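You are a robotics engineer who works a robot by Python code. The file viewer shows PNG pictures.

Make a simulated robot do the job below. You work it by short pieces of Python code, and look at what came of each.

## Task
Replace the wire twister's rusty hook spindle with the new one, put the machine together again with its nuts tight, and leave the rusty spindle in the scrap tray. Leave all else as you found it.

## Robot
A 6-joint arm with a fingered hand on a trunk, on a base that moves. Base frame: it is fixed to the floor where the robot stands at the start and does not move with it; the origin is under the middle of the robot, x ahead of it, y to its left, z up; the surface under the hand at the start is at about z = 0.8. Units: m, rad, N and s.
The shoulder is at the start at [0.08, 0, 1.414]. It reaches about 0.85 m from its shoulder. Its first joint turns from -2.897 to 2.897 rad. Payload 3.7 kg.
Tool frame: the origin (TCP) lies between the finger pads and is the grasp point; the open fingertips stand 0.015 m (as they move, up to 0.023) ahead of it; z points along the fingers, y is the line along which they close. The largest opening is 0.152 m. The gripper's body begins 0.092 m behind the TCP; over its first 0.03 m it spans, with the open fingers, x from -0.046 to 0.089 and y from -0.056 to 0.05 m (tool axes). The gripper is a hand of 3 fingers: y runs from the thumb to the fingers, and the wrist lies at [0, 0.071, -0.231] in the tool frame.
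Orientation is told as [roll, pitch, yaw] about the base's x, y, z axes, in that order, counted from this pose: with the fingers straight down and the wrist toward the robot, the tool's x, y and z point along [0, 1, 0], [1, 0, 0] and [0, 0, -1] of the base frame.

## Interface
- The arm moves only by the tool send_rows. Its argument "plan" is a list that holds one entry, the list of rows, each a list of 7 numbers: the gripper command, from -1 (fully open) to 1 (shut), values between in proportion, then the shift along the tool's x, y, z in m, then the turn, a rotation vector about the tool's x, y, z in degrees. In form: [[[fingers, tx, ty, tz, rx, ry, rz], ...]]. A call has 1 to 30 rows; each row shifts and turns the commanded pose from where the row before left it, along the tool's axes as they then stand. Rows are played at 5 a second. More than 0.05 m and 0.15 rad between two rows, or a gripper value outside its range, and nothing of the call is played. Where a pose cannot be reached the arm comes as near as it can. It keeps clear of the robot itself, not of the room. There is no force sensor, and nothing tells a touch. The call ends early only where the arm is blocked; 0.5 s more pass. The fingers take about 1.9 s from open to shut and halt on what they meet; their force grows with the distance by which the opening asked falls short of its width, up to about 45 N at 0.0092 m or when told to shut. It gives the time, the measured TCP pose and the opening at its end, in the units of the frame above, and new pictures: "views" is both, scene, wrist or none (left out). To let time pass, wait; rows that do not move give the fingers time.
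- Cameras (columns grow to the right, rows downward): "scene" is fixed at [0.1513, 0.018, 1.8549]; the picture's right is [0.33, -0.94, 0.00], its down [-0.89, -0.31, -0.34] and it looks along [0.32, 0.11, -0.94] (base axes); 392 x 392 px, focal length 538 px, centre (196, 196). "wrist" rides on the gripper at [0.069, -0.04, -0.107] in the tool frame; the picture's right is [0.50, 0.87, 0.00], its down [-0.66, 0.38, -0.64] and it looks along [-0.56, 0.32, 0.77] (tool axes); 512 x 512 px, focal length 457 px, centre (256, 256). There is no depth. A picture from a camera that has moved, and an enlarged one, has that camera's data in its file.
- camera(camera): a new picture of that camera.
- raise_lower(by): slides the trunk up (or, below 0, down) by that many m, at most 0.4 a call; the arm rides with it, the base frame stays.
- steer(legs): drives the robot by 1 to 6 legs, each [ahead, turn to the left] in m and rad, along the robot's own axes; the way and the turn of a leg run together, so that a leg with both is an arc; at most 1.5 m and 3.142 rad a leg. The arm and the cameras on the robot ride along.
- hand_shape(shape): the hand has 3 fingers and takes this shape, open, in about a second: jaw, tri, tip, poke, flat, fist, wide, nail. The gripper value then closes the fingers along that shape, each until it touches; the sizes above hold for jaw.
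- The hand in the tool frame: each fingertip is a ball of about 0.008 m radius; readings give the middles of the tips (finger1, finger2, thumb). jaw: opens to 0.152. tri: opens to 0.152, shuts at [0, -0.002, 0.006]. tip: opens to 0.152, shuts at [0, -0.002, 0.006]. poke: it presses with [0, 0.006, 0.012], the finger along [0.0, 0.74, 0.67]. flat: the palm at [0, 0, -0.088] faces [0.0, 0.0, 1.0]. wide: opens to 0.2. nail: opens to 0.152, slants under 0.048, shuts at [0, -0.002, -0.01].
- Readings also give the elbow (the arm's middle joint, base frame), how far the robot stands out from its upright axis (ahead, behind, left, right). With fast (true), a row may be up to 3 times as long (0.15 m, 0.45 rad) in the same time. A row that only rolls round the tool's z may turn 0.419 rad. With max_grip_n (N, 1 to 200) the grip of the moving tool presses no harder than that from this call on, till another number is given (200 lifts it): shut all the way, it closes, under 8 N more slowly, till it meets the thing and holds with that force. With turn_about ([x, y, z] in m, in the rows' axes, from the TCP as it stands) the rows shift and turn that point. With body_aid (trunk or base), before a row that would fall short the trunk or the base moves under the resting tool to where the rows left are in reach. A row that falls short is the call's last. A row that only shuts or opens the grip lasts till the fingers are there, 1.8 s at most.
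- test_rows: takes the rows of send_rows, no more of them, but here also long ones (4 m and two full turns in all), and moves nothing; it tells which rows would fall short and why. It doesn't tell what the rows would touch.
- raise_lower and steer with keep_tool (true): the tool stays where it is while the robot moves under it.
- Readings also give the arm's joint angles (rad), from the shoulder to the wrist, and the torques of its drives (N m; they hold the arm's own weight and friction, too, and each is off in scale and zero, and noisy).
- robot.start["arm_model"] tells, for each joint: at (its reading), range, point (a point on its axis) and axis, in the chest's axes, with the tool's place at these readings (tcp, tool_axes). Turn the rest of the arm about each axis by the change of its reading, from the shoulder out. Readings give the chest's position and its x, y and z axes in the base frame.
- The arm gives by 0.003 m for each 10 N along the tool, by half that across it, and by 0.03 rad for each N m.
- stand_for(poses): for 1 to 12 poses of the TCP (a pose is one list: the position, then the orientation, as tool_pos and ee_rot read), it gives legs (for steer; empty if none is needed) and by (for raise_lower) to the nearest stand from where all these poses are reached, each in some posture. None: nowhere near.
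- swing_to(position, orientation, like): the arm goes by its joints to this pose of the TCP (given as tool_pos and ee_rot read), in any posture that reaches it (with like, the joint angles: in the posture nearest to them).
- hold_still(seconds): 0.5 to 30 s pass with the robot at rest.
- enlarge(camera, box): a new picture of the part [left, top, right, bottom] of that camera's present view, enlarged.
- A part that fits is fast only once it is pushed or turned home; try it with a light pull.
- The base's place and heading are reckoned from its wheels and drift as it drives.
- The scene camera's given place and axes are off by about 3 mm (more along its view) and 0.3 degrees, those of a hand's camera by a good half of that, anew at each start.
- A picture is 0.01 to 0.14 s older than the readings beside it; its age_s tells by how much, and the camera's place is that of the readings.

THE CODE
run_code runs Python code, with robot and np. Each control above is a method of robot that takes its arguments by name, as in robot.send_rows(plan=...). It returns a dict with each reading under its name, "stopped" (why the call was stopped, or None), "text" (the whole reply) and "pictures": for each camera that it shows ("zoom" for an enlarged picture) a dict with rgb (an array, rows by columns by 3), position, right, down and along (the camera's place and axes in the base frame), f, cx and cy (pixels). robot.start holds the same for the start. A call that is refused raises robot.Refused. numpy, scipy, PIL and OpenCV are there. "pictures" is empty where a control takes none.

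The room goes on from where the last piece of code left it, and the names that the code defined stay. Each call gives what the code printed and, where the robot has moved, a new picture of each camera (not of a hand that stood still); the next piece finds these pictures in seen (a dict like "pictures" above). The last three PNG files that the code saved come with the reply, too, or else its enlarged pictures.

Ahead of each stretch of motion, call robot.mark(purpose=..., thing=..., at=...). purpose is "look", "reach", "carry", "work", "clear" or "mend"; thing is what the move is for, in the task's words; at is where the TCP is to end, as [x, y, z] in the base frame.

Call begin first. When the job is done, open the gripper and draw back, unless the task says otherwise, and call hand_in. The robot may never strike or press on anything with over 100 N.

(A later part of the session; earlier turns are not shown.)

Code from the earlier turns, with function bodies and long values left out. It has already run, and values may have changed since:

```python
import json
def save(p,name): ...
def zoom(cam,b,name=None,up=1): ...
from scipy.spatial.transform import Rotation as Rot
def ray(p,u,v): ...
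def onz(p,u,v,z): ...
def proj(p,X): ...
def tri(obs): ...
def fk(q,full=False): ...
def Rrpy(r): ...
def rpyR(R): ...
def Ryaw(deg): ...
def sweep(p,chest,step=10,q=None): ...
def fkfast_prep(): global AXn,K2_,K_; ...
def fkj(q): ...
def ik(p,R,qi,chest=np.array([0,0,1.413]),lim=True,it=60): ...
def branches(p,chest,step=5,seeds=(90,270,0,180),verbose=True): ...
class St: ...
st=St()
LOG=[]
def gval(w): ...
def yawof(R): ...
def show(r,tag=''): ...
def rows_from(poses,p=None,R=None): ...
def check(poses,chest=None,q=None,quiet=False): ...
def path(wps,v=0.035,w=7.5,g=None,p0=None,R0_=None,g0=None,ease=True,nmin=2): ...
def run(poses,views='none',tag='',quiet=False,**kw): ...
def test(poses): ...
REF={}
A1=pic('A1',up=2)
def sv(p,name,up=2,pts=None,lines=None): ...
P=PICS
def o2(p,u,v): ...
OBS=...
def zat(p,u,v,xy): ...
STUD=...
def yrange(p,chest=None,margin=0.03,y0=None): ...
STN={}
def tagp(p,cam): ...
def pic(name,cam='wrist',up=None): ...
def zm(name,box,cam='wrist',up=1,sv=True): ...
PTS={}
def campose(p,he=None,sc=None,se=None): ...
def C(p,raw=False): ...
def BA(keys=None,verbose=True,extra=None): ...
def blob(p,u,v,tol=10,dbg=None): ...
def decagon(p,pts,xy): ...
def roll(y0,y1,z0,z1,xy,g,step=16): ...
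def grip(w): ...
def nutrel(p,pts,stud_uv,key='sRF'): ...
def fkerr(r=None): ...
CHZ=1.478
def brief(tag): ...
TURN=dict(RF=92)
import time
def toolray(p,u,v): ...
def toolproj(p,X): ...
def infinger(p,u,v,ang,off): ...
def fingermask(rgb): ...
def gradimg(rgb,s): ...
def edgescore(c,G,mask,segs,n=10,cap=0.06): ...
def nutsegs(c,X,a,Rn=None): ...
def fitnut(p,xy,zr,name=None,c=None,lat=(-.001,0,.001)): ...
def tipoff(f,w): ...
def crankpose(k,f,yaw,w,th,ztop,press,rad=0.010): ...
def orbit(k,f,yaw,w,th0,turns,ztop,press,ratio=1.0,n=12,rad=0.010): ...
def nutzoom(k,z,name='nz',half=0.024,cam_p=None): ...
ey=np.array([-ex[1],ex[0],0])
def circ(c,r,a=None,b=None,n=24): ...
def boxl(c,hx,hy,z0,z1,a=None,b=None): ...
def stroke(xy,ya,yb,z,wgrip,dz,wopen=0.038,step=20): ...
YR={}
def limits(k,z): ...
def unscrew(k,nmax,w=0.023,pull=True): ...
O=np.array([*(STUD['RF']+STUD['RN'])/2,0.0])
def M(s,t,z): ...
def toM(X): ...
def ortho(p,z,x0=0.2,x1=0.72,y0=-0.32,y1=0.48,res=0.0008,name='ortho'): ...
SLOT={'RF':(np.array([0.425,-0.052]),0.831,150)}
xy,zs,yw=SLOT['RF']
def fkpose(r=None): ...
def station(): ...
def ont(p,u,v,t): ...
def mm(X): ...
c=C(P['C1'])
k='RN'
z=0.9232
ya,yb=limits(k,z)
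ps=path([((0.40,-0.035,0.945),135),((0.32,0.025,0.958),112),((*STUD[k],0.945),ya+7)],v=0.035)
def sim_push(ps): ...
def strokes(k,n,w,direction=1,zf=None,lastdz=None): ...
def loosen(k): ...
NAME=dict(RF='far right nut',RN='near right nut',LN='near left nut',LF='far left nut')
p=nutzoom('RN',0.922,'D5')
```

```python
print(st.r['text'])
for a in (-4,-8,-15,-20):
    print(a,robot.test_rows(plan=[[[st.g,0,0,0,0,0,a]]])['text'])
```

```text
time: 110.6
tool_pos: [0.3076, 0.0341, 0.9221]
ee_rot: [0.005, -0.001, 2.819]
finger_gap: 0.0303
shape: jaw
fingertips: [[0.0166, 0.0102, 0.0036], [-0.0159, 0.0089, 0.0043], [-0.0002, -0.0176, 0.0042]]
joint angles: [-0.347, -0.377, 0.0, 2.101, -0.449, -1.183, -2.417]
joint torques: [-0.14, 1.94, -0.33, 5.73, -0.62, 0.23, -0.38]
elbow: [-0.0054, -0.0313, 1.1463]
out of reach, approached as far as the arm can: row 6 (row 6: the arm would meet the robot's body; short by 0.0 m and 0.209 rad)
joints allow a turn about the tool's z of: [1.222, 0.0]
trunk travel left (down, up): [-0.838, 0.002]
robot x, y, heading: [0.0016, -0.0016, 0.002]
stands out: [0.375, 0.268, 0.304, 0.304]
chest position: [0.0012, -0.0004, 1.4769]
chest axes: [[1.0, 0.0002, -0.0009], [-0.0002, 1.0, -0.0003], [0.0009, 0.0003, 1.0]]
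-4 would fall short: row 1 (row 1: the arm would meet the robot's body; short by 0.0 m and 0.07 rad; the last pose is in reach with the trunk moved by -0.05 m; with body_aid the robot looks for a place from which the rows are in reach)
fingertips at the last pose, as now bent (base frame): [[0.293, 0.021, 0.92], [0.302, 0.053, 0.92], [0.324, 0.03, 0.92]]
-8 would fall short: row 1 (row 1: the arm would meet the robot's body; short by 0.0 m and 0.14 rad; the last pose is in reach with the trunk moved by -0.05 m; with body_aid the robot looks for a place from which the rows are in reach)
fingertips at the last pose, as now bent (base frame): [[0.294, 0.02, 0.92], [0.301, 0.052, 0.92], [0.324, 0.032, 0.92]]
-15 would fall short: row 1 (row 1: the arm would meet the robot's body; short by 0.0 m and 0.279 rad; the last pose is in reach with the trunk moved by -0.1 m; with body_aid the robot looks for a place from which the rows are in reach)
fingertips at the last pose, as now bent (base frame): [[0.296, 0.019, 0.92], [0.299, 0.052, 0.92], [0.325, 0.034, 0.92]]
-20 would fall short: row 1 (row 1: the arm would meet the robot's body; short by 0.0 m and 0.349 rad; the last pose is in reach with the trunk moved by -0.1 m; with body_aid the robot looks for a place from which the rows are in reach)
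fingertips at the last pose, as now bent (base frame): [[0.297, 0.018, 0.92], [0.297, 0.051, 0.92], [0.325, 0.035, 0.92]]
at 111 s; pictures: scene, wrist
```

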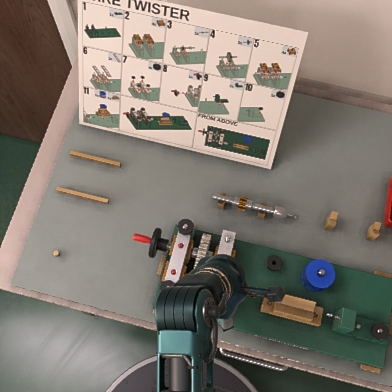

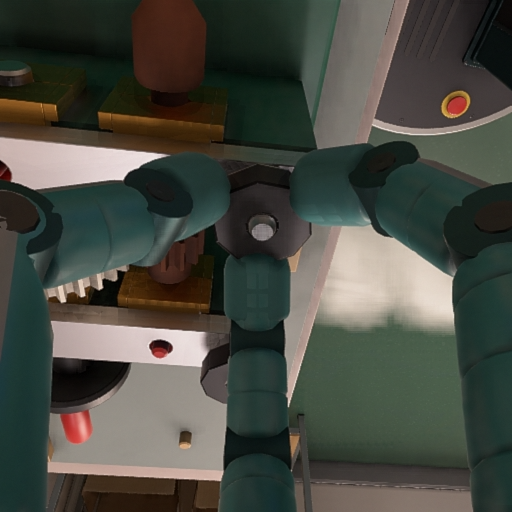

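```python
st.R=Ryaw(161.6);TURN['RN']=68;print(fkerr())
def Rtilt(yaw,beta):  # lean the hand toward its thumb side by beta
    R=Ryaw(yaw);return R@Rot.from_rotvec([-np.radians(beta),0,0]).as_matrix()
print(Rtilt(0,40)[:,2])
for d in (0.03,0.04,0.05,0.06,0.08):
    ch=np.array([-d,0,1.4775]);out=[]
    for k in STUD:
        a,b=yrange([*STUD[k],0.926],chest=ch,margin=0.035);q,e=ik(np.array([*STUD[k],0.926]),Ryaw(b),[0,0,0,1.8,-0.4,-1.2,-2.6],ch);out.append((k,b-a,round(q[1],2)))
    print(d,out)
    for nm,p,betas in (('new',np.array([0.52,0.05,0.845]),(0,8,15)),('mach',M(-0.02,0.04,0.885),(35,45,55))):
        for b in betas:
            ok=[]
            for cz in np.arange(1.25,1.48,0.02):
                q,e=ik(p,Rtilt(4.8,b),[0,0.4,0,1.2,0,-1.5,0],np.array([-d,0,cz]))
                if e<1e-4 and q[3]>0.2 and q[5]>-1.97 and q[1]>-0.33: ok.append(round(cz,2))
            print('   ',nm,b,(ok[0],ok[-1]) if ok else None)
```

```text
(array([ 1.1,  0. , -0.7]), array([-0.2,  0.1, -0.1]))
[ 0.6428  0.     -0.766 ]
0.03 [('RF', 101, np.float64(0.02)), ('RN', 89, np.float64(-0.32)), ('LN', 89, np.float64(-0.27)), ('LF', 104, np.float64(0.05))]
    new 0 None
    new 8 (np.float64(1.39), np.float64(1.41))
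    new 15 (np.float64(1.41), np.float64(1.45))
    mach 35 (np.float64(1.41), np.float64(1.47))
    mach 45 (np.float64(1.35), np.float64(1.47))
    mach 55 None
0.04 [('RF', 104, np.float64(0.05)), ('RN', 89, np.float64(-0.29)), ('LN', 91, np.float64(-0.25)), ('LF', 105, np.float64(0.08))]
    new 0 None
    new 8 (np.float64(1.39), np.float64(1.39))
    new 15 (np.float64(1.39), np.float64(1.43))
    mach 35 (np.float64(1.41), np.float64(1.47))
    mach 45 (np.float64(1.35), np.float64(1.47))
    mach 55 (np.float64(1.29), np.float64(1.29))
0.05 [('RF', 106, np.float64(0.08)), ('RN', 90, np.float64(-0.26)), ('LN', 92, np.float64(-0.22)), ('LF', 109, np.float64(0.11))]
    new 0 None
    new 8 (np.float64(1.37), np.float64(1.37))
    new 15 (np.float64(1.39), np.float64(1.41))
    mach 35 (np.float64(1.41), np.float64(1.47))
    mach 45 (np.float64(1.35), np.float64(1.47))
    mach 55 (np.float64(1.29), np.float64(1.33))
0.06 [('RF', 108, np.float64(0.11)), ('RN', 91, np.float64(-0.23)), ('LN', 92, np.float64(-0.19)), ('LF', 112, np.float64(0.13))]
    new 0 None
    new 8 (np.float64(1.35), np.float64(1.35))
    new 15 (np.float64(1.37), np.float64(1.41))
    mach 35 (np.float64(1.41), np.float64(1.47))
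    mach 45 (np.float64(1.35), np.float64(1.47))
    mach 55 (np.float64(1.29), np.float64(1.47))
0.08 [('RF', 117, np.float64(0.16)), ('RN', 93, np.float64(-0.18)), ('LN', 93, np.float64(-0.14)), ('LF', 124, np.float64(0.19))]
    new 0 None
    new 8 None
    new 15 (np.float64(1.35), np.float64(1.37))
    mach 35 (np.float64(1.41), np.float64(1.47))
    mach 45 (np.float64(1.35), np.float64(1.47))
    mach 55 (np.float64(1.29), np.float64(1.47))
at 111 s; pictures: none, as the robot has not moved
```

```python
robot.mark(purpose='work',thing='near right nut',at=[*STUD['RN'],0.923])
run(grip(0.047),tag='open',quiet=True);brief('open')
r=robot.steer(legs=[[-0.05,0]],keep_tool=True);print(r['text'])
st.r=r
```

```text
open t 112.0 fk [0.3 0.1 0.5] [-0.2  0.2 -0.1] rd [ 0.8 -0.6 -0. ] gap 0.0473 tq [-0.04, 1.05, -0.41, 4.82, -0.28, 0.44, -0.17] ch 1.4776
time: 113.5
tool_pos: [0.3058, 0.0351, 0.9246]
ee_rot: [0.003, 0.001, 2.818]
finger_gap: 0.0471
shape: jaw
fingertips: [[0.0266, 0.016, 0.0048], [-0.0273, 0.016, 0.0075], [0.0004, -0.0324, 0.0056]]
joint angles: [-0.269, -0.236, 0.0, 2.002, -0.398, -1.19, -2.512]
joint torques: [-0.31, 3.89, -0.49, 4.62, -0.34, 0.62, -0.03]
elbow: [-0.0148, -0.0118, 1.1371]
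trunk travel left (down, up): [-0.838, 0.002]
robot x, y, heading: [-0.0519, -0.0042, -0.003]
stands out: [0.429, 0.268, 0.304, 0.304]
chest position: [-0.0519, 0.0004, 1.4785]
chest axes: [[1.0, -0.0009, 0.0013], [0.0009, 1.0, 0.0], [-0.0013, 0.0, 1.0]]
at 114 s; pictures: scene, wrist
```

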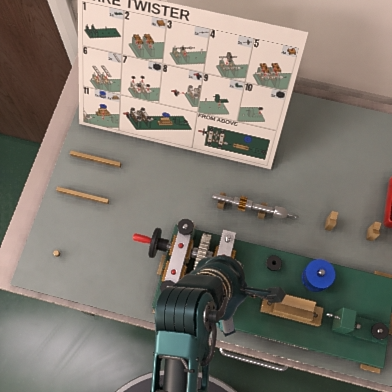

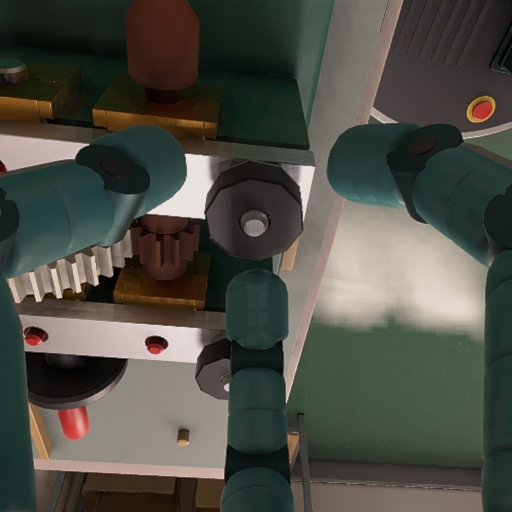

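```python
CHP=np.array([-0.0519,0.0004,1.478]);CHY=0.0009
def fkw(q):
    a,b=fk(np.array(q));Rz=Rot.from_rotvec([0,0,CHY]).as_matrix();return Rz@a+CHP,Rz@b
def fkerr(r=None):
    r=st.r if r is None else r
    a,b=fkw(r['joint angles']);return ((a-st.p)*1000).round(1),np.degrees(Rot.from_matrix(b@st.R.T).as_rotvec()).round(1)
def fkpose(r=None):
    r=st.r if r is None else r
    a,b=fkw(r['joint angles']);a=a-np.array([0.0003,0.0002,0.0002])
    w=Rot.from_matrix(b@st.R.T).as_rotvec()-np.radians([-0.12,0.03,0.05])
    return st.p+0.8*(a-st.p),Rot.from_rotvec(0.8*w).as_matrix()@st.R
LOG.append(('steer',{k:v for k,v in r.items() if k not in('pictures','text')},st.p.copy(),st.R.copy(),st.g))
print(fkerr())
p=nutzoom('RN',0.922,'E1');print(fitnut(p,STUD['RN'],(0.918,0.927),'f1'))
p=zm('E2',[10,300,200,490],sv=False);sv(C(p),'f2',2,lines=[circ(M(s,0.0802,0.9097),0.002) for s in(-0.025,0.025)]+[circ(M(s,0.0802,0.9064),0.0047) for s in(-0.025,0.025)]+[circ(PTS['peg'],0.005)])
```

```text
(array([-1.8,  0.9,  0.5]), array([-0.2,  0.2, -0. ]))
(np.float64(0.9226), np.float64(35.1), np.float64(0.8), np.float64(0.124))
at 114 s; pictures: f1.png, f2.png
```

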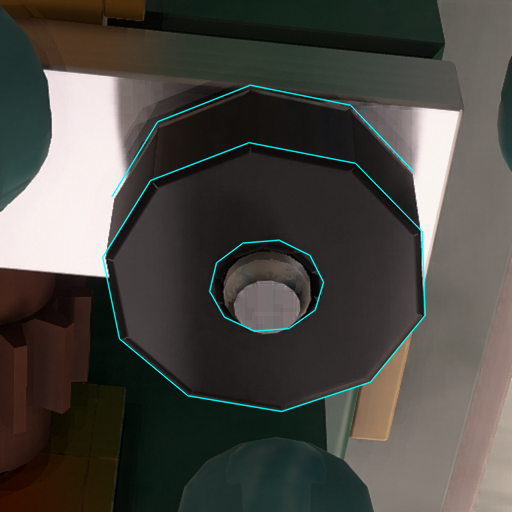

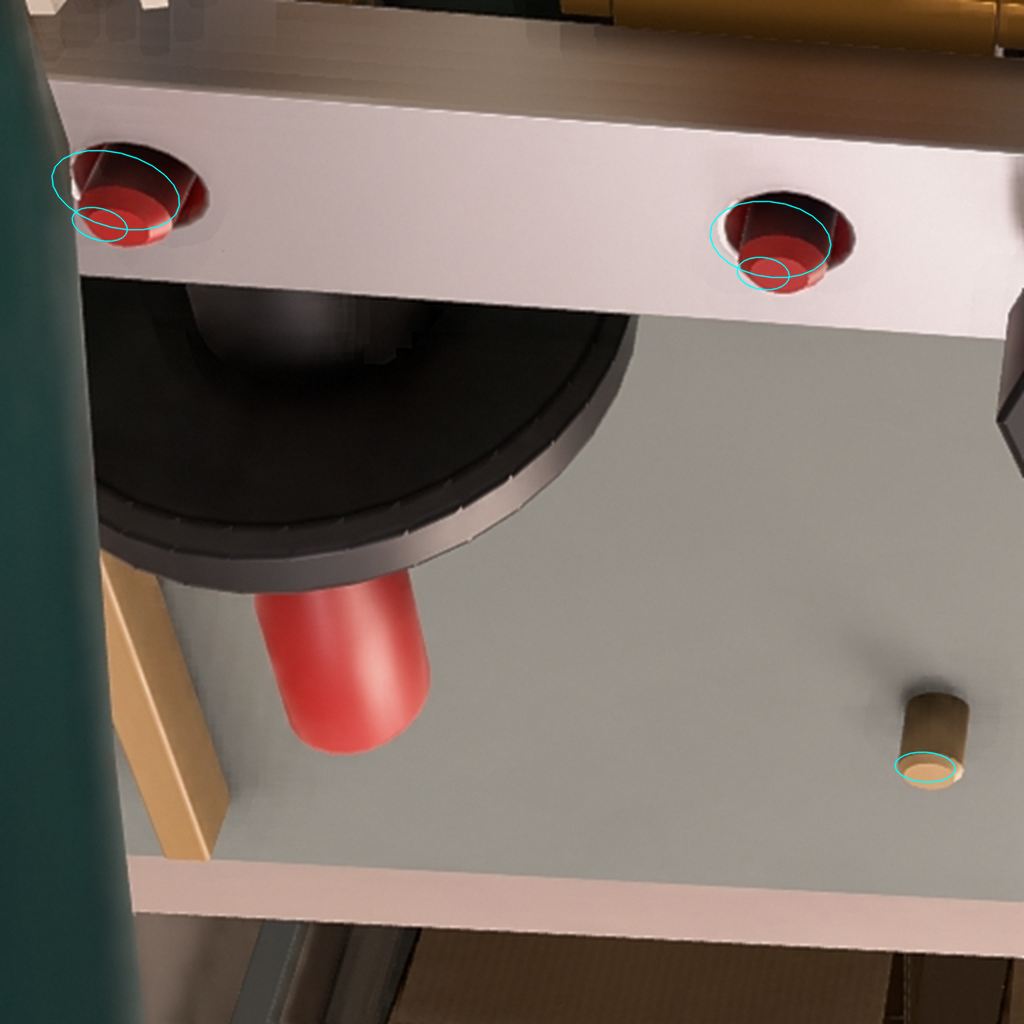

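```python
CHP=np.array([-0.0507,0.0,1.478]);CHY=0.0
YR.clear()
def limits(k,z):
    key=(k,round(z,3))
    if key not in YR: YR[key]=yrange([*STUD[k],z+0.001],chest=CHP-[0,0,0.0005],margin=0.04)
    return YR[key]
_run=run
def run(poses,views='none',tag='',quiet=False,**kw):
    r=None
    for k in range(0,len(poses),30):
        r=_run(poses[k:k+30],views=views if k+30>=len(poses) else 'none',tag=tag,quiet=quiet or k+30<len(poses),**kw)
        if 'out of reach' in r['text']:
            print(r['text']);raise RuntimeError('short')
    return r
_check=check
def check(poses,chest=None,q=None,quiet=False): return _check(poses,CHP if chest is None else chest,q,quiet)
k='RN';print(limits(k,0.923))
test(stroke(STUD[k],*limits(k,0.923),0.923,0.023,0))
strokes(k,2,0.023)
strokes(k,2,0.023)
p=nutzoom('RN',0.922,'E1');print(fitnut(p,STUD['RN'],(0.920,0.930),'f1'),(5+TURN[k])%36)
```

```text
[90, 180]
every row is in reach
fingertips at the last pose, as now bent (base frame): [[0.29, 0.007, 0.917], [0.29, 0.061, 0.917], [0.338, 0.034, 0.917]]
RN 248 t 122.1 fk [0.4 0.6 0.2] [-0.4  0.1 -0.4] rd [ 0.9  0.4 -0.6] gap 0.0274 tq [-0.13, 4.02, -0.25, 5.89, -0.31, 0.91, -0.15] ch 1.4782
RN 428 t 131.5 fk [ 0.8 -0.1  0.3] [-0.5  0.  -0.2] rd [0.9 0.5 0.1] gap 0.027 tq [1.05, 4.16, 0.03, 6.49, -0.45, 0.87, -0.4] ch 1.4776
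(np.float64(0.9237), np.float64(9.3), np.float64(0.8), np.float64(0.082)) 1
at 131 s; pictures: scene, wrist, f1.png
```

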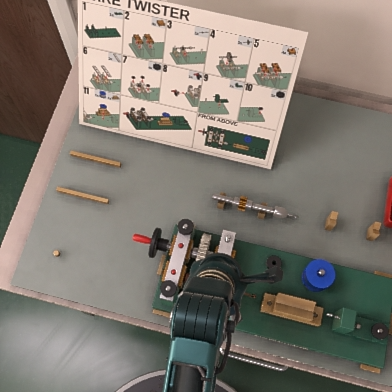

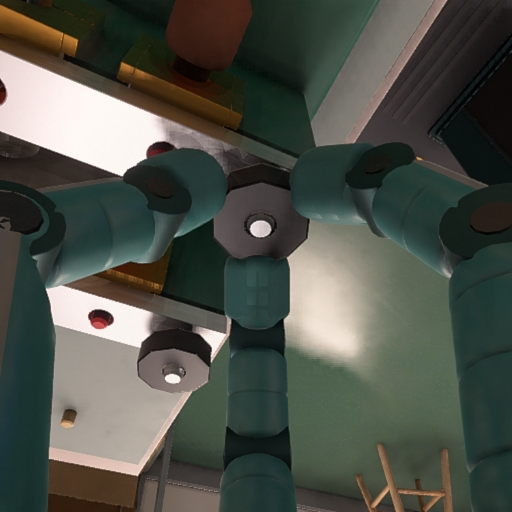

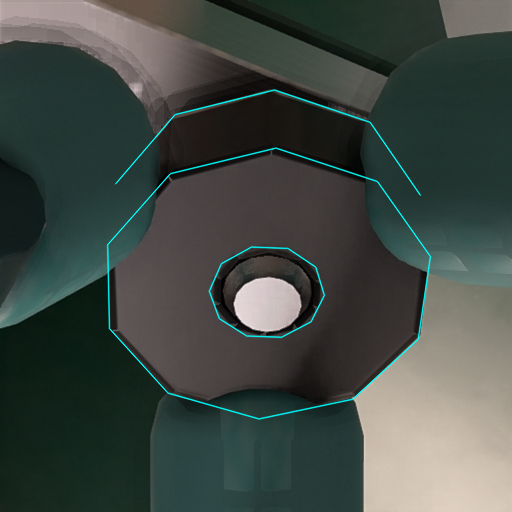

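```python
def runup(k,upto=1330):
    while True:
        span=np.diff(limits(k,0.9230+TURN[k]/360*0.00125))[0]
        n=int(min(2,(upto-TURN[k])//span))
        if n<1: break
        strokes(k,n,0.023)
    for i in range(6):
        strokes(k,1,0.023,lastdz=0.0028)
        if fkerr()[0][2]>-0.9: return True
    return False
print(runup('RN'))
p=nutzoom('RN',st.p[2],'E1');print(fitnut(p,STUD['RN'],(0.924,0.936),'f1'),(5+TURN[k])%36)
```

```text
RN 608 t 140.4 fk [0.8 1.2 0.4] [-0.1  0.  -0.2] rd [ 1.3  1.8 -0.7] gap 0.0287 tq [0.57, 2.99, -0.44, 5.87, -0.75, 0.74, -0.47] ch 1.4774
RN 788 t 149.4 fk [0.6 1.  0.9] [-0.5  0.  -0. ] rd [1.  1.6 0.3] gap 0.0271 tq [0.57, 3.7, -0.55, 6.15, -0.74, 0.56, -0.5] ch 1.4774
RN 968 t 158.6 fk [0.  0.4 0.6] [-0.2  0.  -0. ] rd [ 1.9 -0.5  0.3] gap 0.0267 tq [0.29, 2.95, -0.87, 5.73, -0.55, 0.7, -0.42] ch 1.4774
RN 1147 t 168.1 fk [0.6 1.1 2.3] [-0.2  0.  -0.3] rd [0.3 1.3 2.2] gap 0.0278 tq [0.91, 2.51, -0.8, 5.67, -0.71, 0.62, -0.47] ch 1.4781
RN 1325 t 177.0 fk [-0.6  1.3  1. ] [-0.1  0.2 -0.2] rd [-0.8  0.4 -0.9] gap 0.0294 tq [0.43, 3.88, -0.58, 6.42, -0.87, 1.21, -0.45] ch 1.4785
RN 1414 t 181.7 fk [-1.7  0.8 -1.6] [-0.   0.4 -0.5] rd [ 0.1 -0.9 -1.9] gap 0.0286 tq [0.84, 4.49, -0.49, 7.65, -0.96, 1.29, -0.48] ch 1.4777
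RN 1503 t 186.6 fk [-0.2  0.2  3.5] [-0.4  0.2 -0.2] rd [-1.6 -0.1  3.7] gap 0.0286 tq [0.44, 4.89, -0.5, 5.73, -0.32, 1.65, -0.31] ch 1.4764
True
(np.float64(0.9254), np.float64(20.1), np.float64(-0.4), np.float64(0.066)) 32
at 187 s; pictures: scene, wrist, f1.png
```

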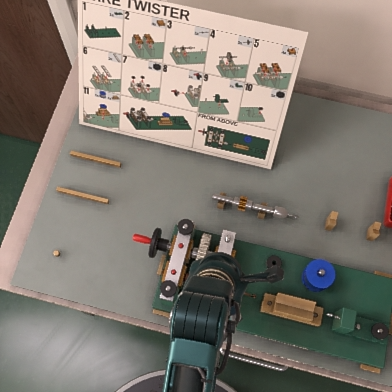

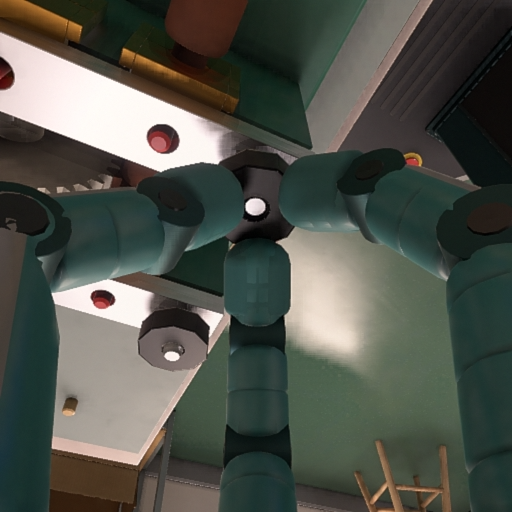

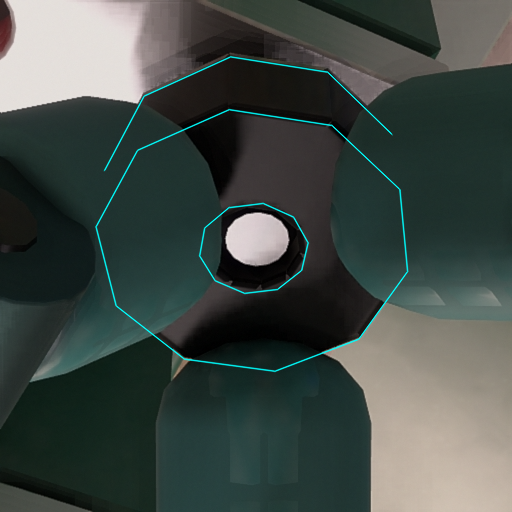

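```python
robot.mark(purpose='mend',thing='near right nut',at=[*STUD['RN'],0.9255])
k='RN';ya,yb=limits(k,0.9255)
ps=grip(0.038)+roll(yawof(st.R),ya,st.p[2],0.9255,STUD[k],gval(0.038),step=22)
run(ps,tag='regrip',quiet=True);brief('back')
p=nutzoom('RN',0.927,'E1');print(fitnut(p,STUD['RN'],(0.924,0.936),'f1'))
```

```text
back t 189.1 fk [0.8 0.6 2.8] [-0.  -0.2 -0.5] rd [0.2 0.  1.9] gap 0.0371 tq [-0.06, 5.72, -0.57, 4.44, -0.37, -0.06, -0.19] ch 1.4773
(np.float64(0.9267), np.float64(19.4), np.float64(0.9), np.float64(0.123))
at 189 s; pictures: scene, wrist, f1.png
```

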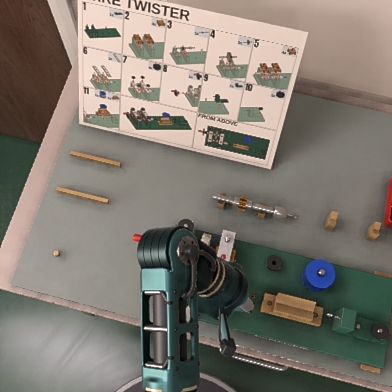

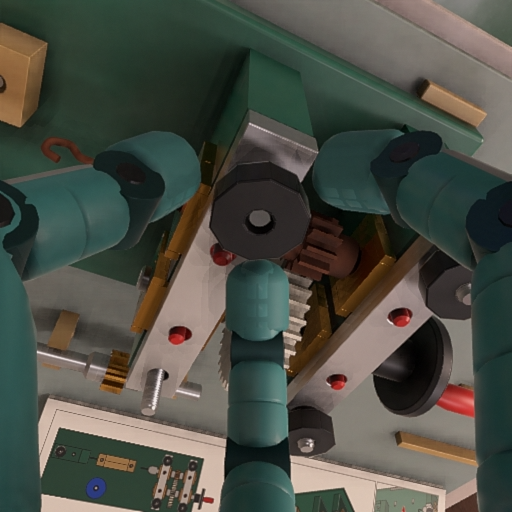

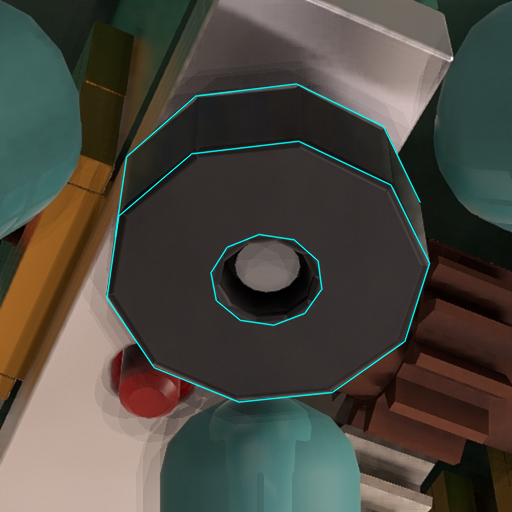

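```python
import re
def aimprobe():
    out=[]
    for i in range(10):
        d=np.array([1,1,1])*(i-4.5)*0.0001
        t=robot.test_rows(plan=[[[st.g,*(st.R.T@d),0,0,0]]])
        tips=np.array(json.loads(re.search(r'\[\[.*\]\]',t['text']).group(0)))
        out.append(tips-d)
    tips=np.mean(out,0)
    return (tips-np.array(st.r['fingertips'])@st.R.T).mean(0)
print(aimprobe(),st.p,st.r['tool_pos'],fkw(st.r['joint angles'])[0])
print(robot.test_rows(plan=[[[st.g,0,0,0,0,0,0]]]))
for tag,rr,p,R,g in LOG[-16:]: print(tag,p,np.array(rr['tool_pos'])-p,rr['finger_gap'],rr['chest position'],rr['trunk travel left (down, up)'])
```

```text
[0.3061 0.0343 0.9279] [0.3061 0.0348 0.9255] [0.3063, 0.0348, 0.9274] [0.3069 0.0354 0.9283]
{'stopped': None, 'text': 'every row is in reach\nfingertips at the last pose, as now bent (base frame): [[0.282, 0.048, 0.922], [0.329, 0.048, 0.922], [0.306, 0.006, 0.922]]', 'every row is in reach': '', 'fingertips at the last pose, as now bent (base frame)': [[0.282, 0.048, 0.922], [0.329, 0.048, 0.922], [0.306, 0.006, 0.922]], 'pictures': {}}
clear [ 0.425 -0.052  0.895] [0.0006 0.0003 0.0017] 0.0408 [-0.0005, 0.0009, 1.4772] [-0.838, 0.002]
hover RN [0.3061 0.0348 0.945 ] [-0.0006 -0.0001  0.0006] 0.0408 [-0.0005, 0.0009, 1.4772] [-0.838, 0.002]
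down [0.3061 0.0348 0.923 ] [ 0.0003 -0.0001  0.0002] 0.0408 [-0.0003, 0.0009, 1.4772] [-0.838, 0.002]
stRN [0.3061 0.0348 0.9233] [ 0.0015 -0.0007 -0.0012] 0.0303 [0.0012, -0.0004, 1.4769] [-0.838, 0.002]
open [0.3061 0.0348 0.9233] [ 0.0008 -0.0006 -0.    ] 0.0473 [0.0005, 0.0006, 1.4776] [-0.838, 0.002]
steer [0.3061 0.0348 0.9233] [-0.0003  0.0003  0.0013] 0.0471 [-0.0519, 0.0004, 1.4785] [-0.838, 0.002]
stRN [0.3061 0.0348 0.9239] [ 0.0009  0.0004 -0.0006] 0.0274 [-0.0498, 0.0, 1.4782] [-0.838, 0.002]
stRN [0.3061 0.0348 0.9245] [0.0009 0.0005 0.0001] 0.027 [-0.0509, 0.0009, 1.4776] [-0.838, 0.002]
stRN [0.3061 0.0348 0.9251] [ 0.0013  0.0018 -0.0007] 0.0287 [-0.0503, 0.0008, 1.4774] [-0.838, 0.002]
stRN [0.3061 0.0348 0.9257] [0.001  0.0016 0.0003] 0.0271 [-0.0502, 0.0007, 1.4774] [-0.838, 0.002]
stRN [0.3061 0.0348 0.9264] [ 0.0019 -0.0005  0.0003] 0.0267 [-0.0505, 0.0006, 1.4774] [-0.838, 0.002]
stRN [0.3061 0.0348 0.927 ] [0.0003 0.0013 0.0022] 0.0278 [-0.0499, 0.0014, 1.4781] [-0.838, 0.002]
stRN [0.3061 0.0348 0.9276] [-0.0008  0.0004 -0.0009] 0.0294 [-0.0503, 0.0016, 1.4785] [-0.838, 0.002]
stRN [0.3061 0.0348 0.9304] [ 0.0001 -0.0009 -0.0019] 0.0286 [-0.0504, 0.0009, 1.4777] [-0.838, 0.002]
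stRN [0.3061 0.0348 0.9307] [-0.0016 -0.0001  0.0037] 0.0286 [-0.0519, 0.0014, 1.4764] [-0.838, 0.002]
regrip [0.3061 0.0348 0.9255] [0.0002 0.     0.0019] 0.0371 [-0.0504, -0.0003, 1.4773] [-0.838, 0.002]
at 189 s; pictures: scene, wrist
```

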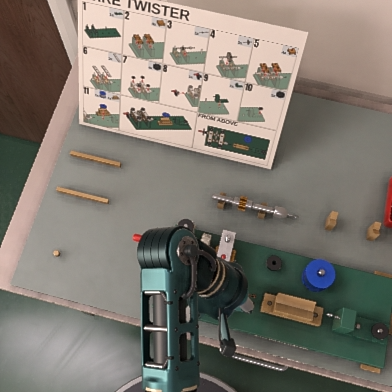

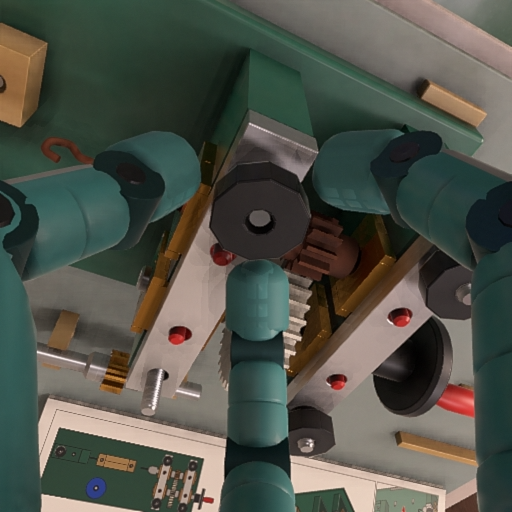

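```python
def probe1(tt,n=5):
    out=[]
    for i in range(n):
        d=np.array([1,1,1])*((i+.5)/n-0.5)*0.001
        t=robot.test_rows(plan=[[[st.g,*(np.array(tt)+st.R.T@d),0,0,0]]])
        out.append(np.array(t['fingertips at the last pose, as now bent (base frame)'])-d)
    return np.mean(out,0)
def aim(rot=False):
    t0=probe1([0,0,0]);R=st.R
    if rot:
        z=-(probe1([0,0,-0.4],2)-t0).mean(0);x=(probe1([0.4,0,0],2)-t0).mean(0)
        z/=np.linalg.norm(z);x-=z*(x@z);x/=np.linalg.norm(x);R=np.array([x,np.cross(z,x),z]).T
    return (t0-np.array(st.r['fingertips'])@R.T).mean(0),R
t0=time.time();a,R=aim(True);print(a,np.degrees(Rot.from_matrix(R@st.R.T).as_rotvec()),time.time()-t0)
print(fkw(st.r['joint angles'])[0]-a)
```

```text
[0.3061 0.0342 0.9279] [-0.1434  0.1238 -0.2146] 1.5721747875213623
[0.0008 0.0011 0.0005]
at 189 s; pictures: scene, wrist
```

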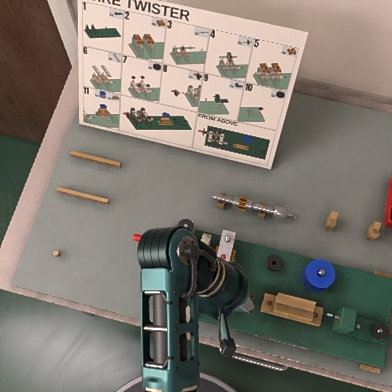

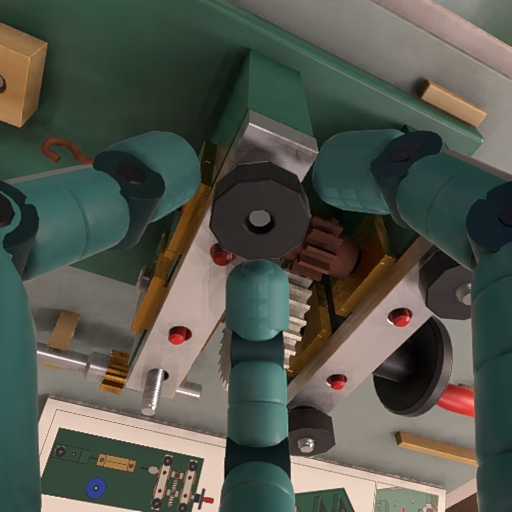

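```python
AOFF=np.array([0.0007,0.0005,0.0004])
def sync(rot=False,quiet=False):
    a,R=aim(rot);d=a+AOFF-st.p
    if not quiet: print('   sync',(d*1000).round(1),np.degrees(Rot.from_matrix(R@st.R.T).as_rotvec()).round(2) if rot else '')
    st.p=a+AOFF;st.R=R
sync(True)
TURN['RN']=1300
def zgrip(T): return 0.9224+max(0,T/360*0.00125-0.0007)
robot.mark(purpose='work',thing='near right nut',at=[*STUD['RN'],0.929])
run([(np.array([*STUD[k],zgrip(1300)]),Ryaw(limits(k,zgrip(1300))[0]),st.g)],quiet=True)
for i in range(4):
    strokes(k,1,0.023,zf=zgrip,lastdz=0.0028)
    a,_=aim();print('   aim-rec',((a+AOFF-st.p)*1000).round(1))
    if fkerr()[0][2]>-0.9: break
p=nutzoom('RN',st.p[2],'E1');print(fitnut(p,STUD['RN'],(0.924,0.936),'f1'))
```

```text
sync [ 0.7 -0.   2.8] [-0.14  0.12 -0.21]
RN 1390 t 191.8 fk [-0.5  0.8  0.2] [-0.2 -0.3  0.1] rd [ 0.1  1.  -0.9] gap 0.0266 tq [0.51, 3.64, 0.06, 5.43, 0.01, 0.65, -0.08] ch 1.4773
   aim-rec [-0.   0.1  0.2]
(np.float64(0.9316), np.float64(2.1), np.float64(-0.2), np.float64(0.086))
at 192 s; pictures: scene, wrist, f1.png
```

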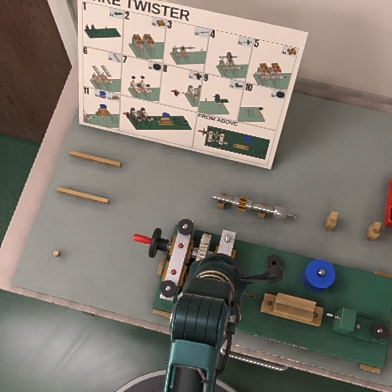

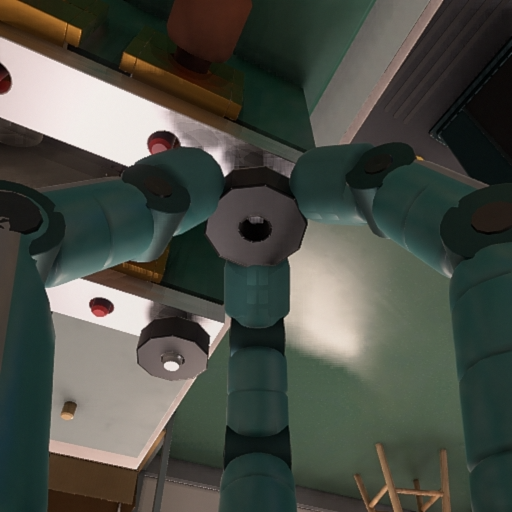

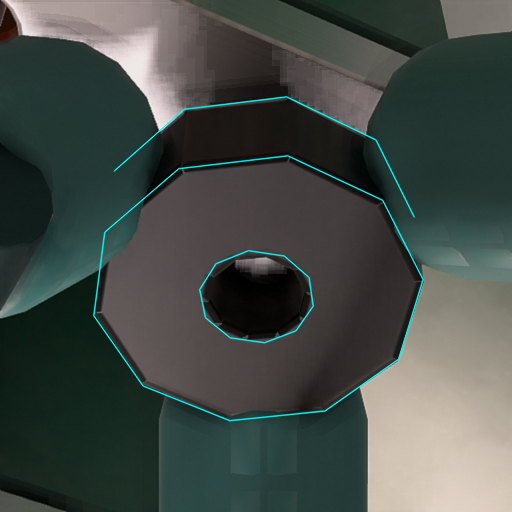

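```python
zm('SR1',[95,145,130,180],'scene',up=2);zm('SR2',[50,140,95,200],'scene',up=2);zm('SR3',[85,180,120,215],'scene',up=2)
```

```text
at 192 s; pictures: SR1.png, SR2.png, SR3.png
```

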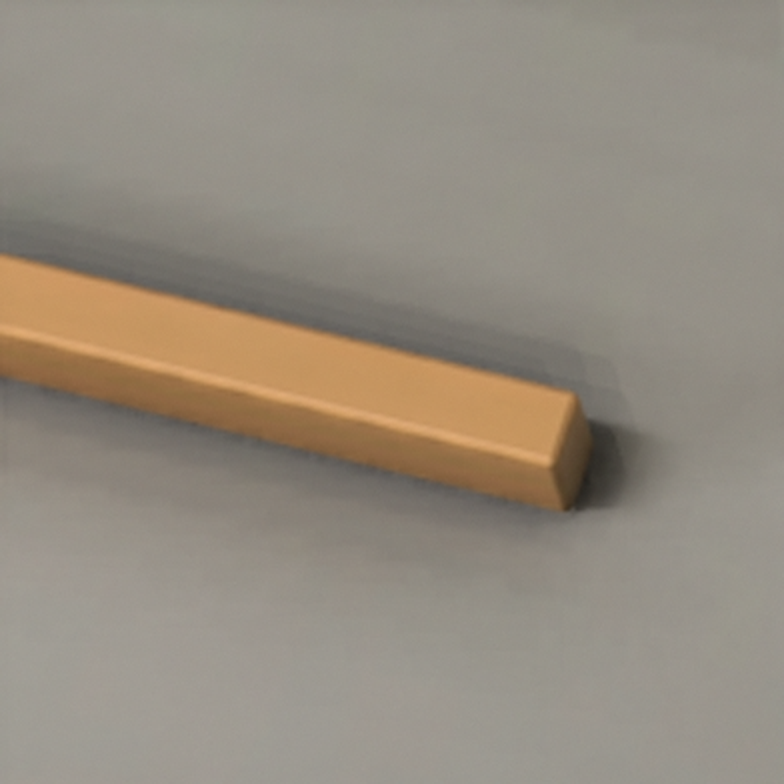

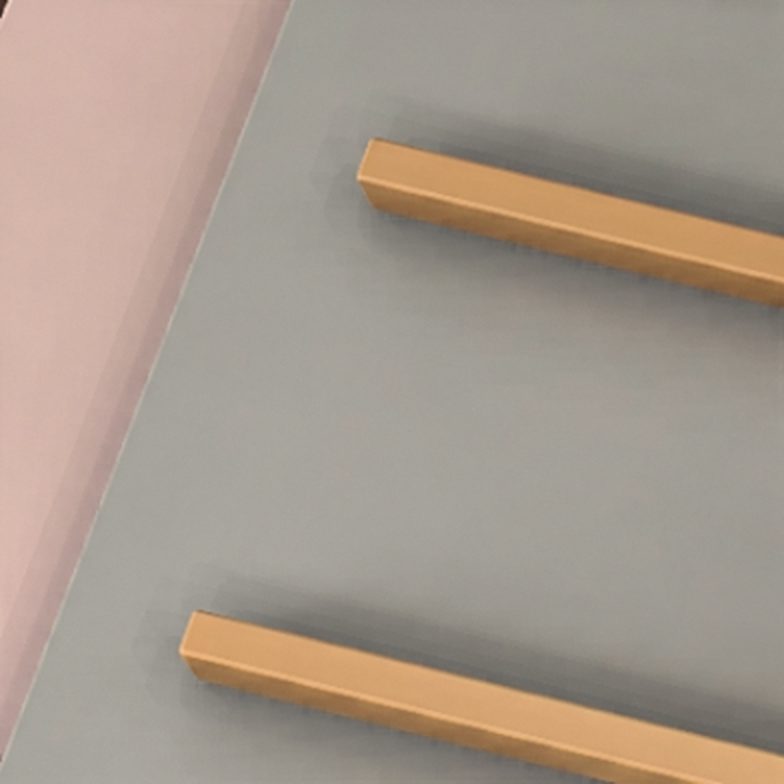

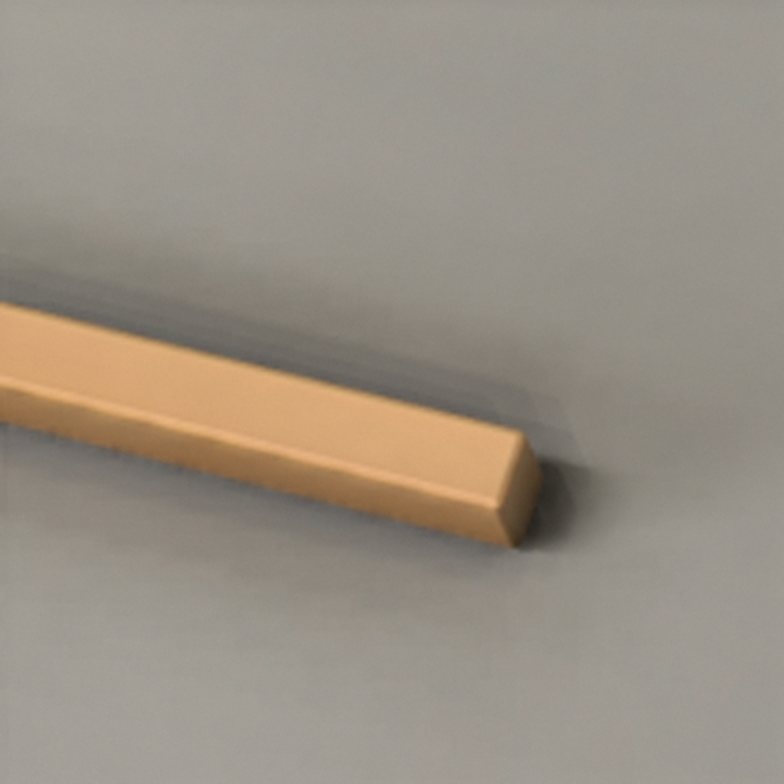

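```python
OBS['r1_rt']=[o2(P['SR1'],553,465),o2(P['D3'],112,566)]
OBS['r1_rb']=[o2(P['SR1'],569,512),o2(P['D3'],104,501)]
OBS['r1_lt']=[o2(P['SR2'],357,179),o2(P['D3'],570,752)]
OBS['r1_lb']=[o2(P['SR2'],377,210),o2(P['D3'],555,689)]
OBS['r2_lt']=[o2(P['SR2'],180,652),o2(P['D3'],964,557)]
OBS['r2_lb']=[o2(P['SR2'],200,680),o2(P['D3'],941,491),o2(P['E2'],231,797)]
OBS['peg']=[(P['pegz'],198,179),o2(P['E2'],930,774),o2(A1,875,855)]
OBS['pLN'].append(o2(P['E2'],781,274));OBS['sRN'].append((P['E1'],0,0));OBS['sRN'].pop()
BA()
for k in ('r1_rt','r1_lt','r2_lt','r1_rb','r1_lb','r2_lb','peg'): print(k,mm(PTS[k]))
for xy in [(0.285,0.225),(0.285,0.29),(0.345,0.28),(0.48,0.19),(0.47,0.24),(0.35,0.22)]: print(xy,yrange([*xy,0.826],chest=CHP,y0=round(np.degrees(np.arctan2(xy[1],xy[0]-0.03))+160)))
```

```text
cost 5.7 he [-0.86 -0.12  0.24] [ 0.01  0.01 -0.09] sc [ 1.28 -2.41  1.38] [-0.01  0.19 -0.08]
 stn 1 [-0.32 -0.26 -0.05] [ 0.07 -0.    0.04]
 stn 2 [ 0.1   0.16 -0.22] [-0.02 -0.01 -0.01]
 stn 3 [-0.05 -0.12 -0.02] [ 0.01  0.01 -0.02]
 stn 6 [-0.13  0.12  0.03] [-0.01 -0.01  0.03]
 stn 28 [0.1  0.03 0.2 ] [-0.   -0.01  0.09]
 stn 32 [0.28 0.1  0.04] [-0.07 -0.01 -0.07]
  sRN [0.3057 0.0346 0.9248] 3
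  sLF [0.4151 0.1245 0.9246] 4
  pRN [0.3388 0.0378 0.9089] 2
  pRF [0.3886 0.0418 0.9088] 5
  pLN [0.3316 0.1178 0.9087] 4
  hRN [0.3386 0.0373 0.9057] 2
  hRF [0.3887 0.0418 0.9053] 3
  cRN_nr [0.3213 0.0179 0.8957] 2
  cRN_fr [0.3588 0.021  0.896 ] 2
  cRF_nr [0.371  0.0219 0.8962] 2
  cRF_fr [0.4088 0.0253 0.8955] 2
  cLN_nr [0.3145 0.0979 0.8951] 2
  cLN_fr [0.3522 0.1009 0.8957] 2
  peg [0.3065 0.3575 0.823 ] 3
  sRF [0.4217 0.0444 0.9244] 4
  sLN [0.2989 0.1146 0.9242] 2
  r1_rt [0.5199 0.31   0.8238] 2
  r1_rb [0.5201 0.31   0.8124] 2
  r1_lt [0.511  0.4192 0.8232] 2
  r1_lb [0.5106 0.4182 0.8122] 2
  r2_lt [0.4272 0.4121 0.8232] 2
  r2_lb [0.4268 0.4114 0.8122] 3
r1_rt [178.  256.4 823.8]
r1_lt [178.1 366.  823.2]
r2_lt [ 94.  365.9 823.2]
r1_rb [178.1 256.5 812.4]
r1_lb [177.7 365.1 812.2]
r2_lb [ 93.6 365.3 812.2]
peg [-30.8 321.5 823. ]
(0.285, 0.225) [-133, 216]
(0.285, 0.29) [97, 223]
(0.345, 0.28) [124, 216]
(0.48, 0.19) [164, 198]
(0.47, 0.24) [187, 205]
(0.35, 0.22) [86, 209]
at 192 s; pictures: none, as the robot has not moved
```

```python
for k_ in STUD: STUD[k_]=PTS['s'+k_][:2].copy()
O=np.array([*(STUD['RF']+STUD['RN'])/2,0.0]);YR.clear()
ZB=0.8122;ZP=0.8292;ZNUT=0.9214;ZSTRAP=0.9055;ZCAP=0.8956;ZAX=0.8795;ZSTUD=0.9246
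def inhand_nut(k):
    p=nutzoom(k,st.p[2],'E1');f=fitnut(p,STUD[k],(st.p[2]-0.004,st.p[2]+0.006),'f1');d=f[0]-STN[p['stn']][0][2];print('nut top above TCP mm',round(d*1000,1),f);return d
def carry_nut(k,xy,yw,via,d,zs=None):
    zs=ZB if zs is None else zs
    zt=max(zs+0.0158-d,zs+0.0135);SLOT[k]=(np.array(xy),zs,yw)
    robot.mark(purpose='carry',thing=NAME[k],at=[*xy,zt])
    ps=path([((st.p[0],st.p[1],0.954),None)],v=0.012,ease=False)
    ps+=path(via+[((*xy,zt+0.02),yw)],p0=ps[-1][0],R0_=ps[-1][1],v=0.035)
    ps+=[(np.array([*xy,zt+z]),Ryaw(yw),st.g) for z in (0.009,0.003,0)]
    assert check(ps)[0]<5e-4
    t=robot.test_rows(plan=[rows_from(ps)])['text'];assert 'every row' in t,t
    run(ps,tag='place '+k,quiet=True);brief('place')
d=inhand_nut('RN')
carry_nut('RN',(0.280,0.245),190,[((0.298,0.12,0.96),182),((0.284,0.225,0.925),188)],d)
```

```text
nut top above TCP mm 1.8 (np.float64(0.9308), np.float64(1.8), np.float64(-0.7), np.float64(0.09))
  check: n 15 worst 0.0 margin 0.032 max dq 0.17 end q [-0.91  0.02  0.    1.37 -0.57 -0.92 -2.16]
place t 195.3 fk [-0.2  0.5  1.2] [ 0.2  0.  -0.1] rd [ 0.  -1.9  1.3] gap 0.0265 tq [-0.14, 5.7, 0.01, 4.27, -0.27, 0.33, -0.06] ch 1.4767
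at 195 s; pictures: scene, wrist, f1.png
```

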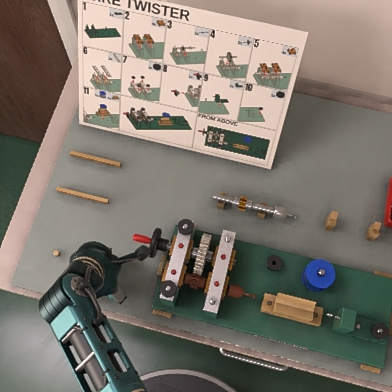

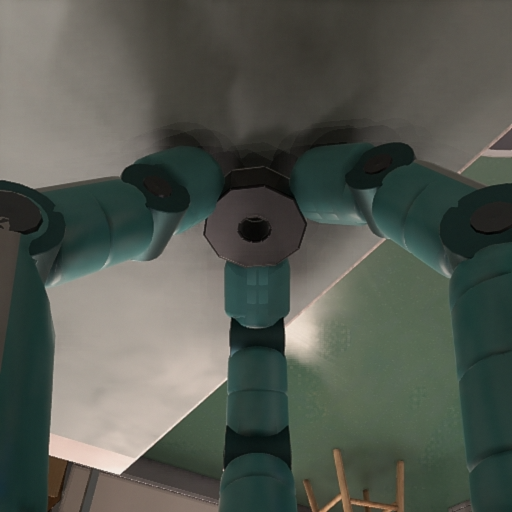

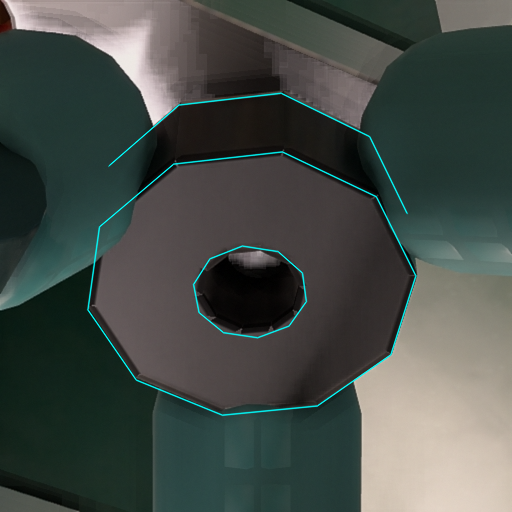

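```python
def release_up(thing,h,w=0.040,yaw=None):
    tgt=st.p+[0,0,h]
    robot.mark(purpose='clear',thing=thing,at=list(tgt))
    ps=[(st.p+[0,0,0.0006],st.R,gval(w))]+path([(tgt,yaw)],p0=st.p+[0,0,0.0006],g0=gval(w),v=0.025,ease=False)
    run(ps,tag='clear',quiet=True)
def go(wps,v=0.035,tag='go',**kw):
    ps=path(wps,v=v,**kw);assert check(ps)[0]<5e-4
    t=robot.test_rows(plan=[rows_from(ps[:30])])['text'];assert 'every row' in t,t
    run(ps,tag=tag,quiet=True);brief(tag)
zm('SM1',[125,195,265,335],'scene',up=2)
release_up(NAME['RN'],0.05,yaw=178)
k='LN';TURN[k]=0;ya,yb=limits(k,0.9222);print(ya,yb)
robot.mark(purpose='reach',thing=NAME[k],at=[*STUD[k],0.9222])
go([((0.285,0.215,0.945),155),((0.297,0.135,0.958),125),((*STUD[k],0.944),ya+6)])
sync(True)
p=nutzoom(k,0.922,'F1');print(fitnut(p,STUD[k],(0.918,0.927),'f1'))
```

```text
104 195
  check: n 11 worst 0.0 margin 0.045 max dq 0.14 end q [-0.64  0.02  0.    1.82 -0.73 -1.96 -1.53]
go t 200.0 fk [-0.3  0.4 -0.2] [-0.2 -0.3 -0.2] rd [ 0.4 -0.4 -1.4] gap 0.0406 tq [0.55, 6.21, -0.23, 4.65, -0.51, 0.1, -0.12] ch 1.4777
   sync [0.  0.  0.2] [ 0.    0.02 -0.01]
(np.float64(0.9219), np.float64(3.1), np.float64(0.1), np.float64(0.133))
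at 200 s; pictures: scene, wrist, SM1.png, f1.png
```

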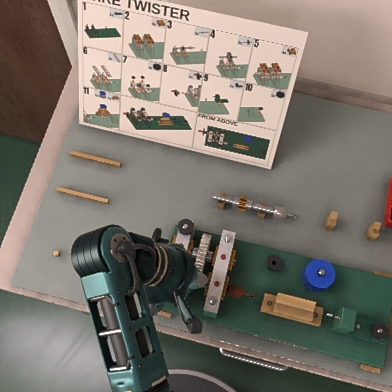

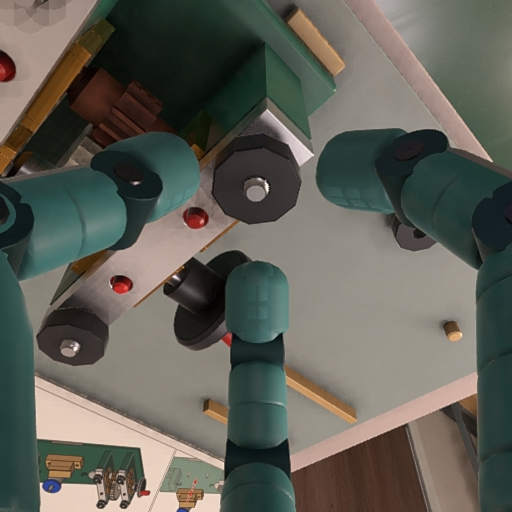

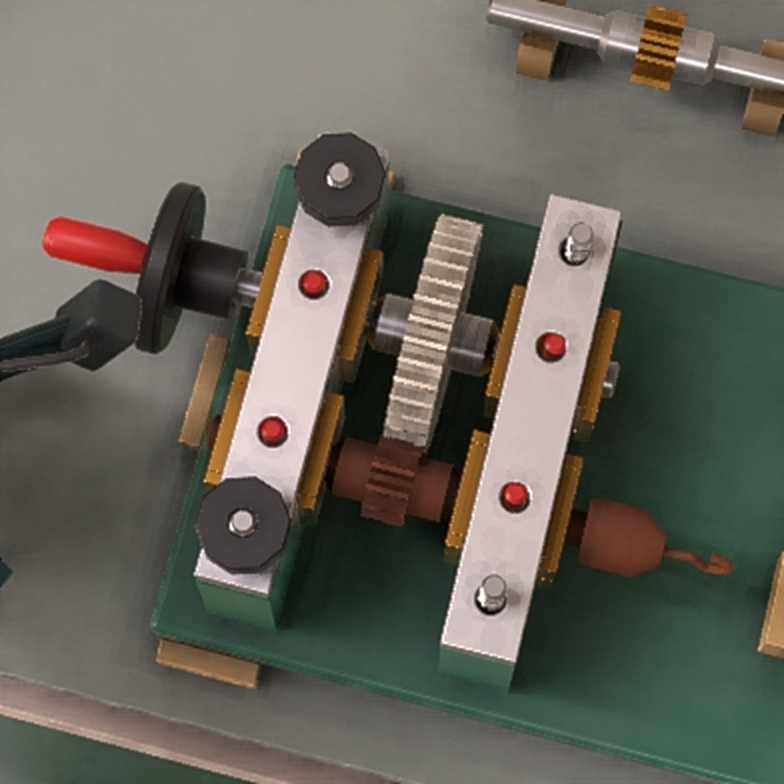

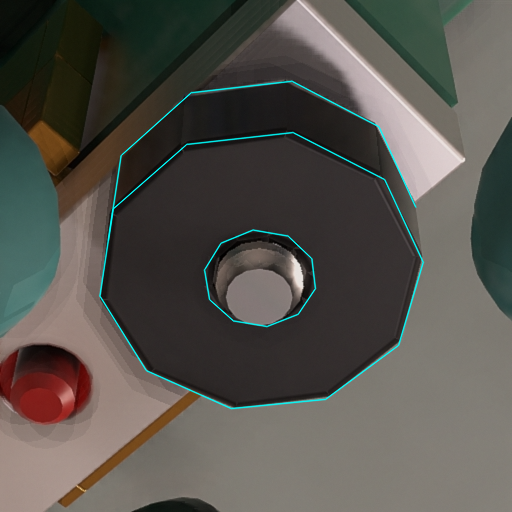

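```python
def zgrip(T): return 0.9220+max(0,T/360*0.00125-0.0010)
def loosen(k):
    z=zgrip(0);ya,yb=limits(k,z)
    go([((*STUD[k],z),ya)],v=0.01,tag='down')
    robot.mark(purpose='work',thing=NAME[k],at=[*STUD[k],0.929])
    test(stroke(STUD[k],ya,yb,z,0.018,0))
    strokes(k,1,0.018,zf=zgrip);sync()
def runup(k,upto=1280):
    while True:
        span=np.diff(limits(k,zgrip(TURN[k])))[0]
        n=int(min(2,(upto-TURN[k])//span))
        if n<1: break
        strokes(k,n,0.023,zf=zgrip);sync()
def feel(k,n=5):
    for i in range(n):
        strokes(k,1,0.023,zf=zgrip,lastdz=0.0028);e=fkerr()[0][2];sync()
        if e>-1.0: return True
    return False
loosen('LN');runup('LN',700)
p=nutzoom(k,0.924,'F1');print(fitnut(p,STUD[k],(0.920,0.930),'f1'),ZNUT+TURN[k]/360*0.00125)
```

```text
check: n 4 worst 0.0 margin 0.045 max dq 0.05 end q [-0.63  0.04  0.    1.72 -0.7  -1.96 -1.39]
down t 201.2 fk [-1.5 -0.9 -0.8] [ 0.1 -0.  -0. ] rd [-1.6 -0.9 -0.4] gap 0.0406 tq [-0.51, 5.61, 0.03, 4.9, -0.26, 0.01, -0.13] ch 1.4777
every row is in reach
fingertips at the last pose, as now bent (base frame): [[0.291, 0.087, 0.916], [0.278, 0.134, 0.916], [0.325, 0.121, 0.916]]
LN 91 t 203.5 fk [ 0.3  0.2 -1.7] [-0.1 -0.4  0.2] rd [ 0.6  0.4 -2.1] gap 0.0303 tq [0.56, 2.53, -0.64, 6.02, -0.26, 0.08, -0.4] ch 1.4767
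   sync [-0.1  0.2 -0. ] 
LN 273 t 213.1 fk [-0.2 -0.5  0.4] [ 0.2 -0.1 -0.2] rd [ 0.4 -0.2 -0.1] gap 0.0279 tq [-0.17, 4.56, -0.53, 6.05, -0.04, 0.75, -0.19] ch 1.4771
   sync [0.2 0.  0.1] 
LN 455 t 222.2 fk [-1.2 -0.6  0.8] [-0.3 -0.4  0. ] rd [ 0.2 -1.  -0.1] gap 0.0287 tq [-0.53, 2.13, 0.24, 5.96, 0.38, 0.29, -0.08] ch 1.4786
   sync [-0.4 -0.5  0. ] 
LN 637 t 231.4 fk [-0.8 -0.2  0.5] [-0.1 -0.3 -0. ] rd [-1.1 -1.  -0.2] gap 0.0268 tq [-0.3, 3.94, -0.48, 6.74, 0.1, 1.01, 0.0] ch 1.478
   sync [0.2 0.1 0.3] 
(np.float64(0.9235), np.float64(10.5), np.float64(0.1), np.float64(0.086)) 0.9236118055555556
at 231 s; pictures: scene, wrist, f1.png
```

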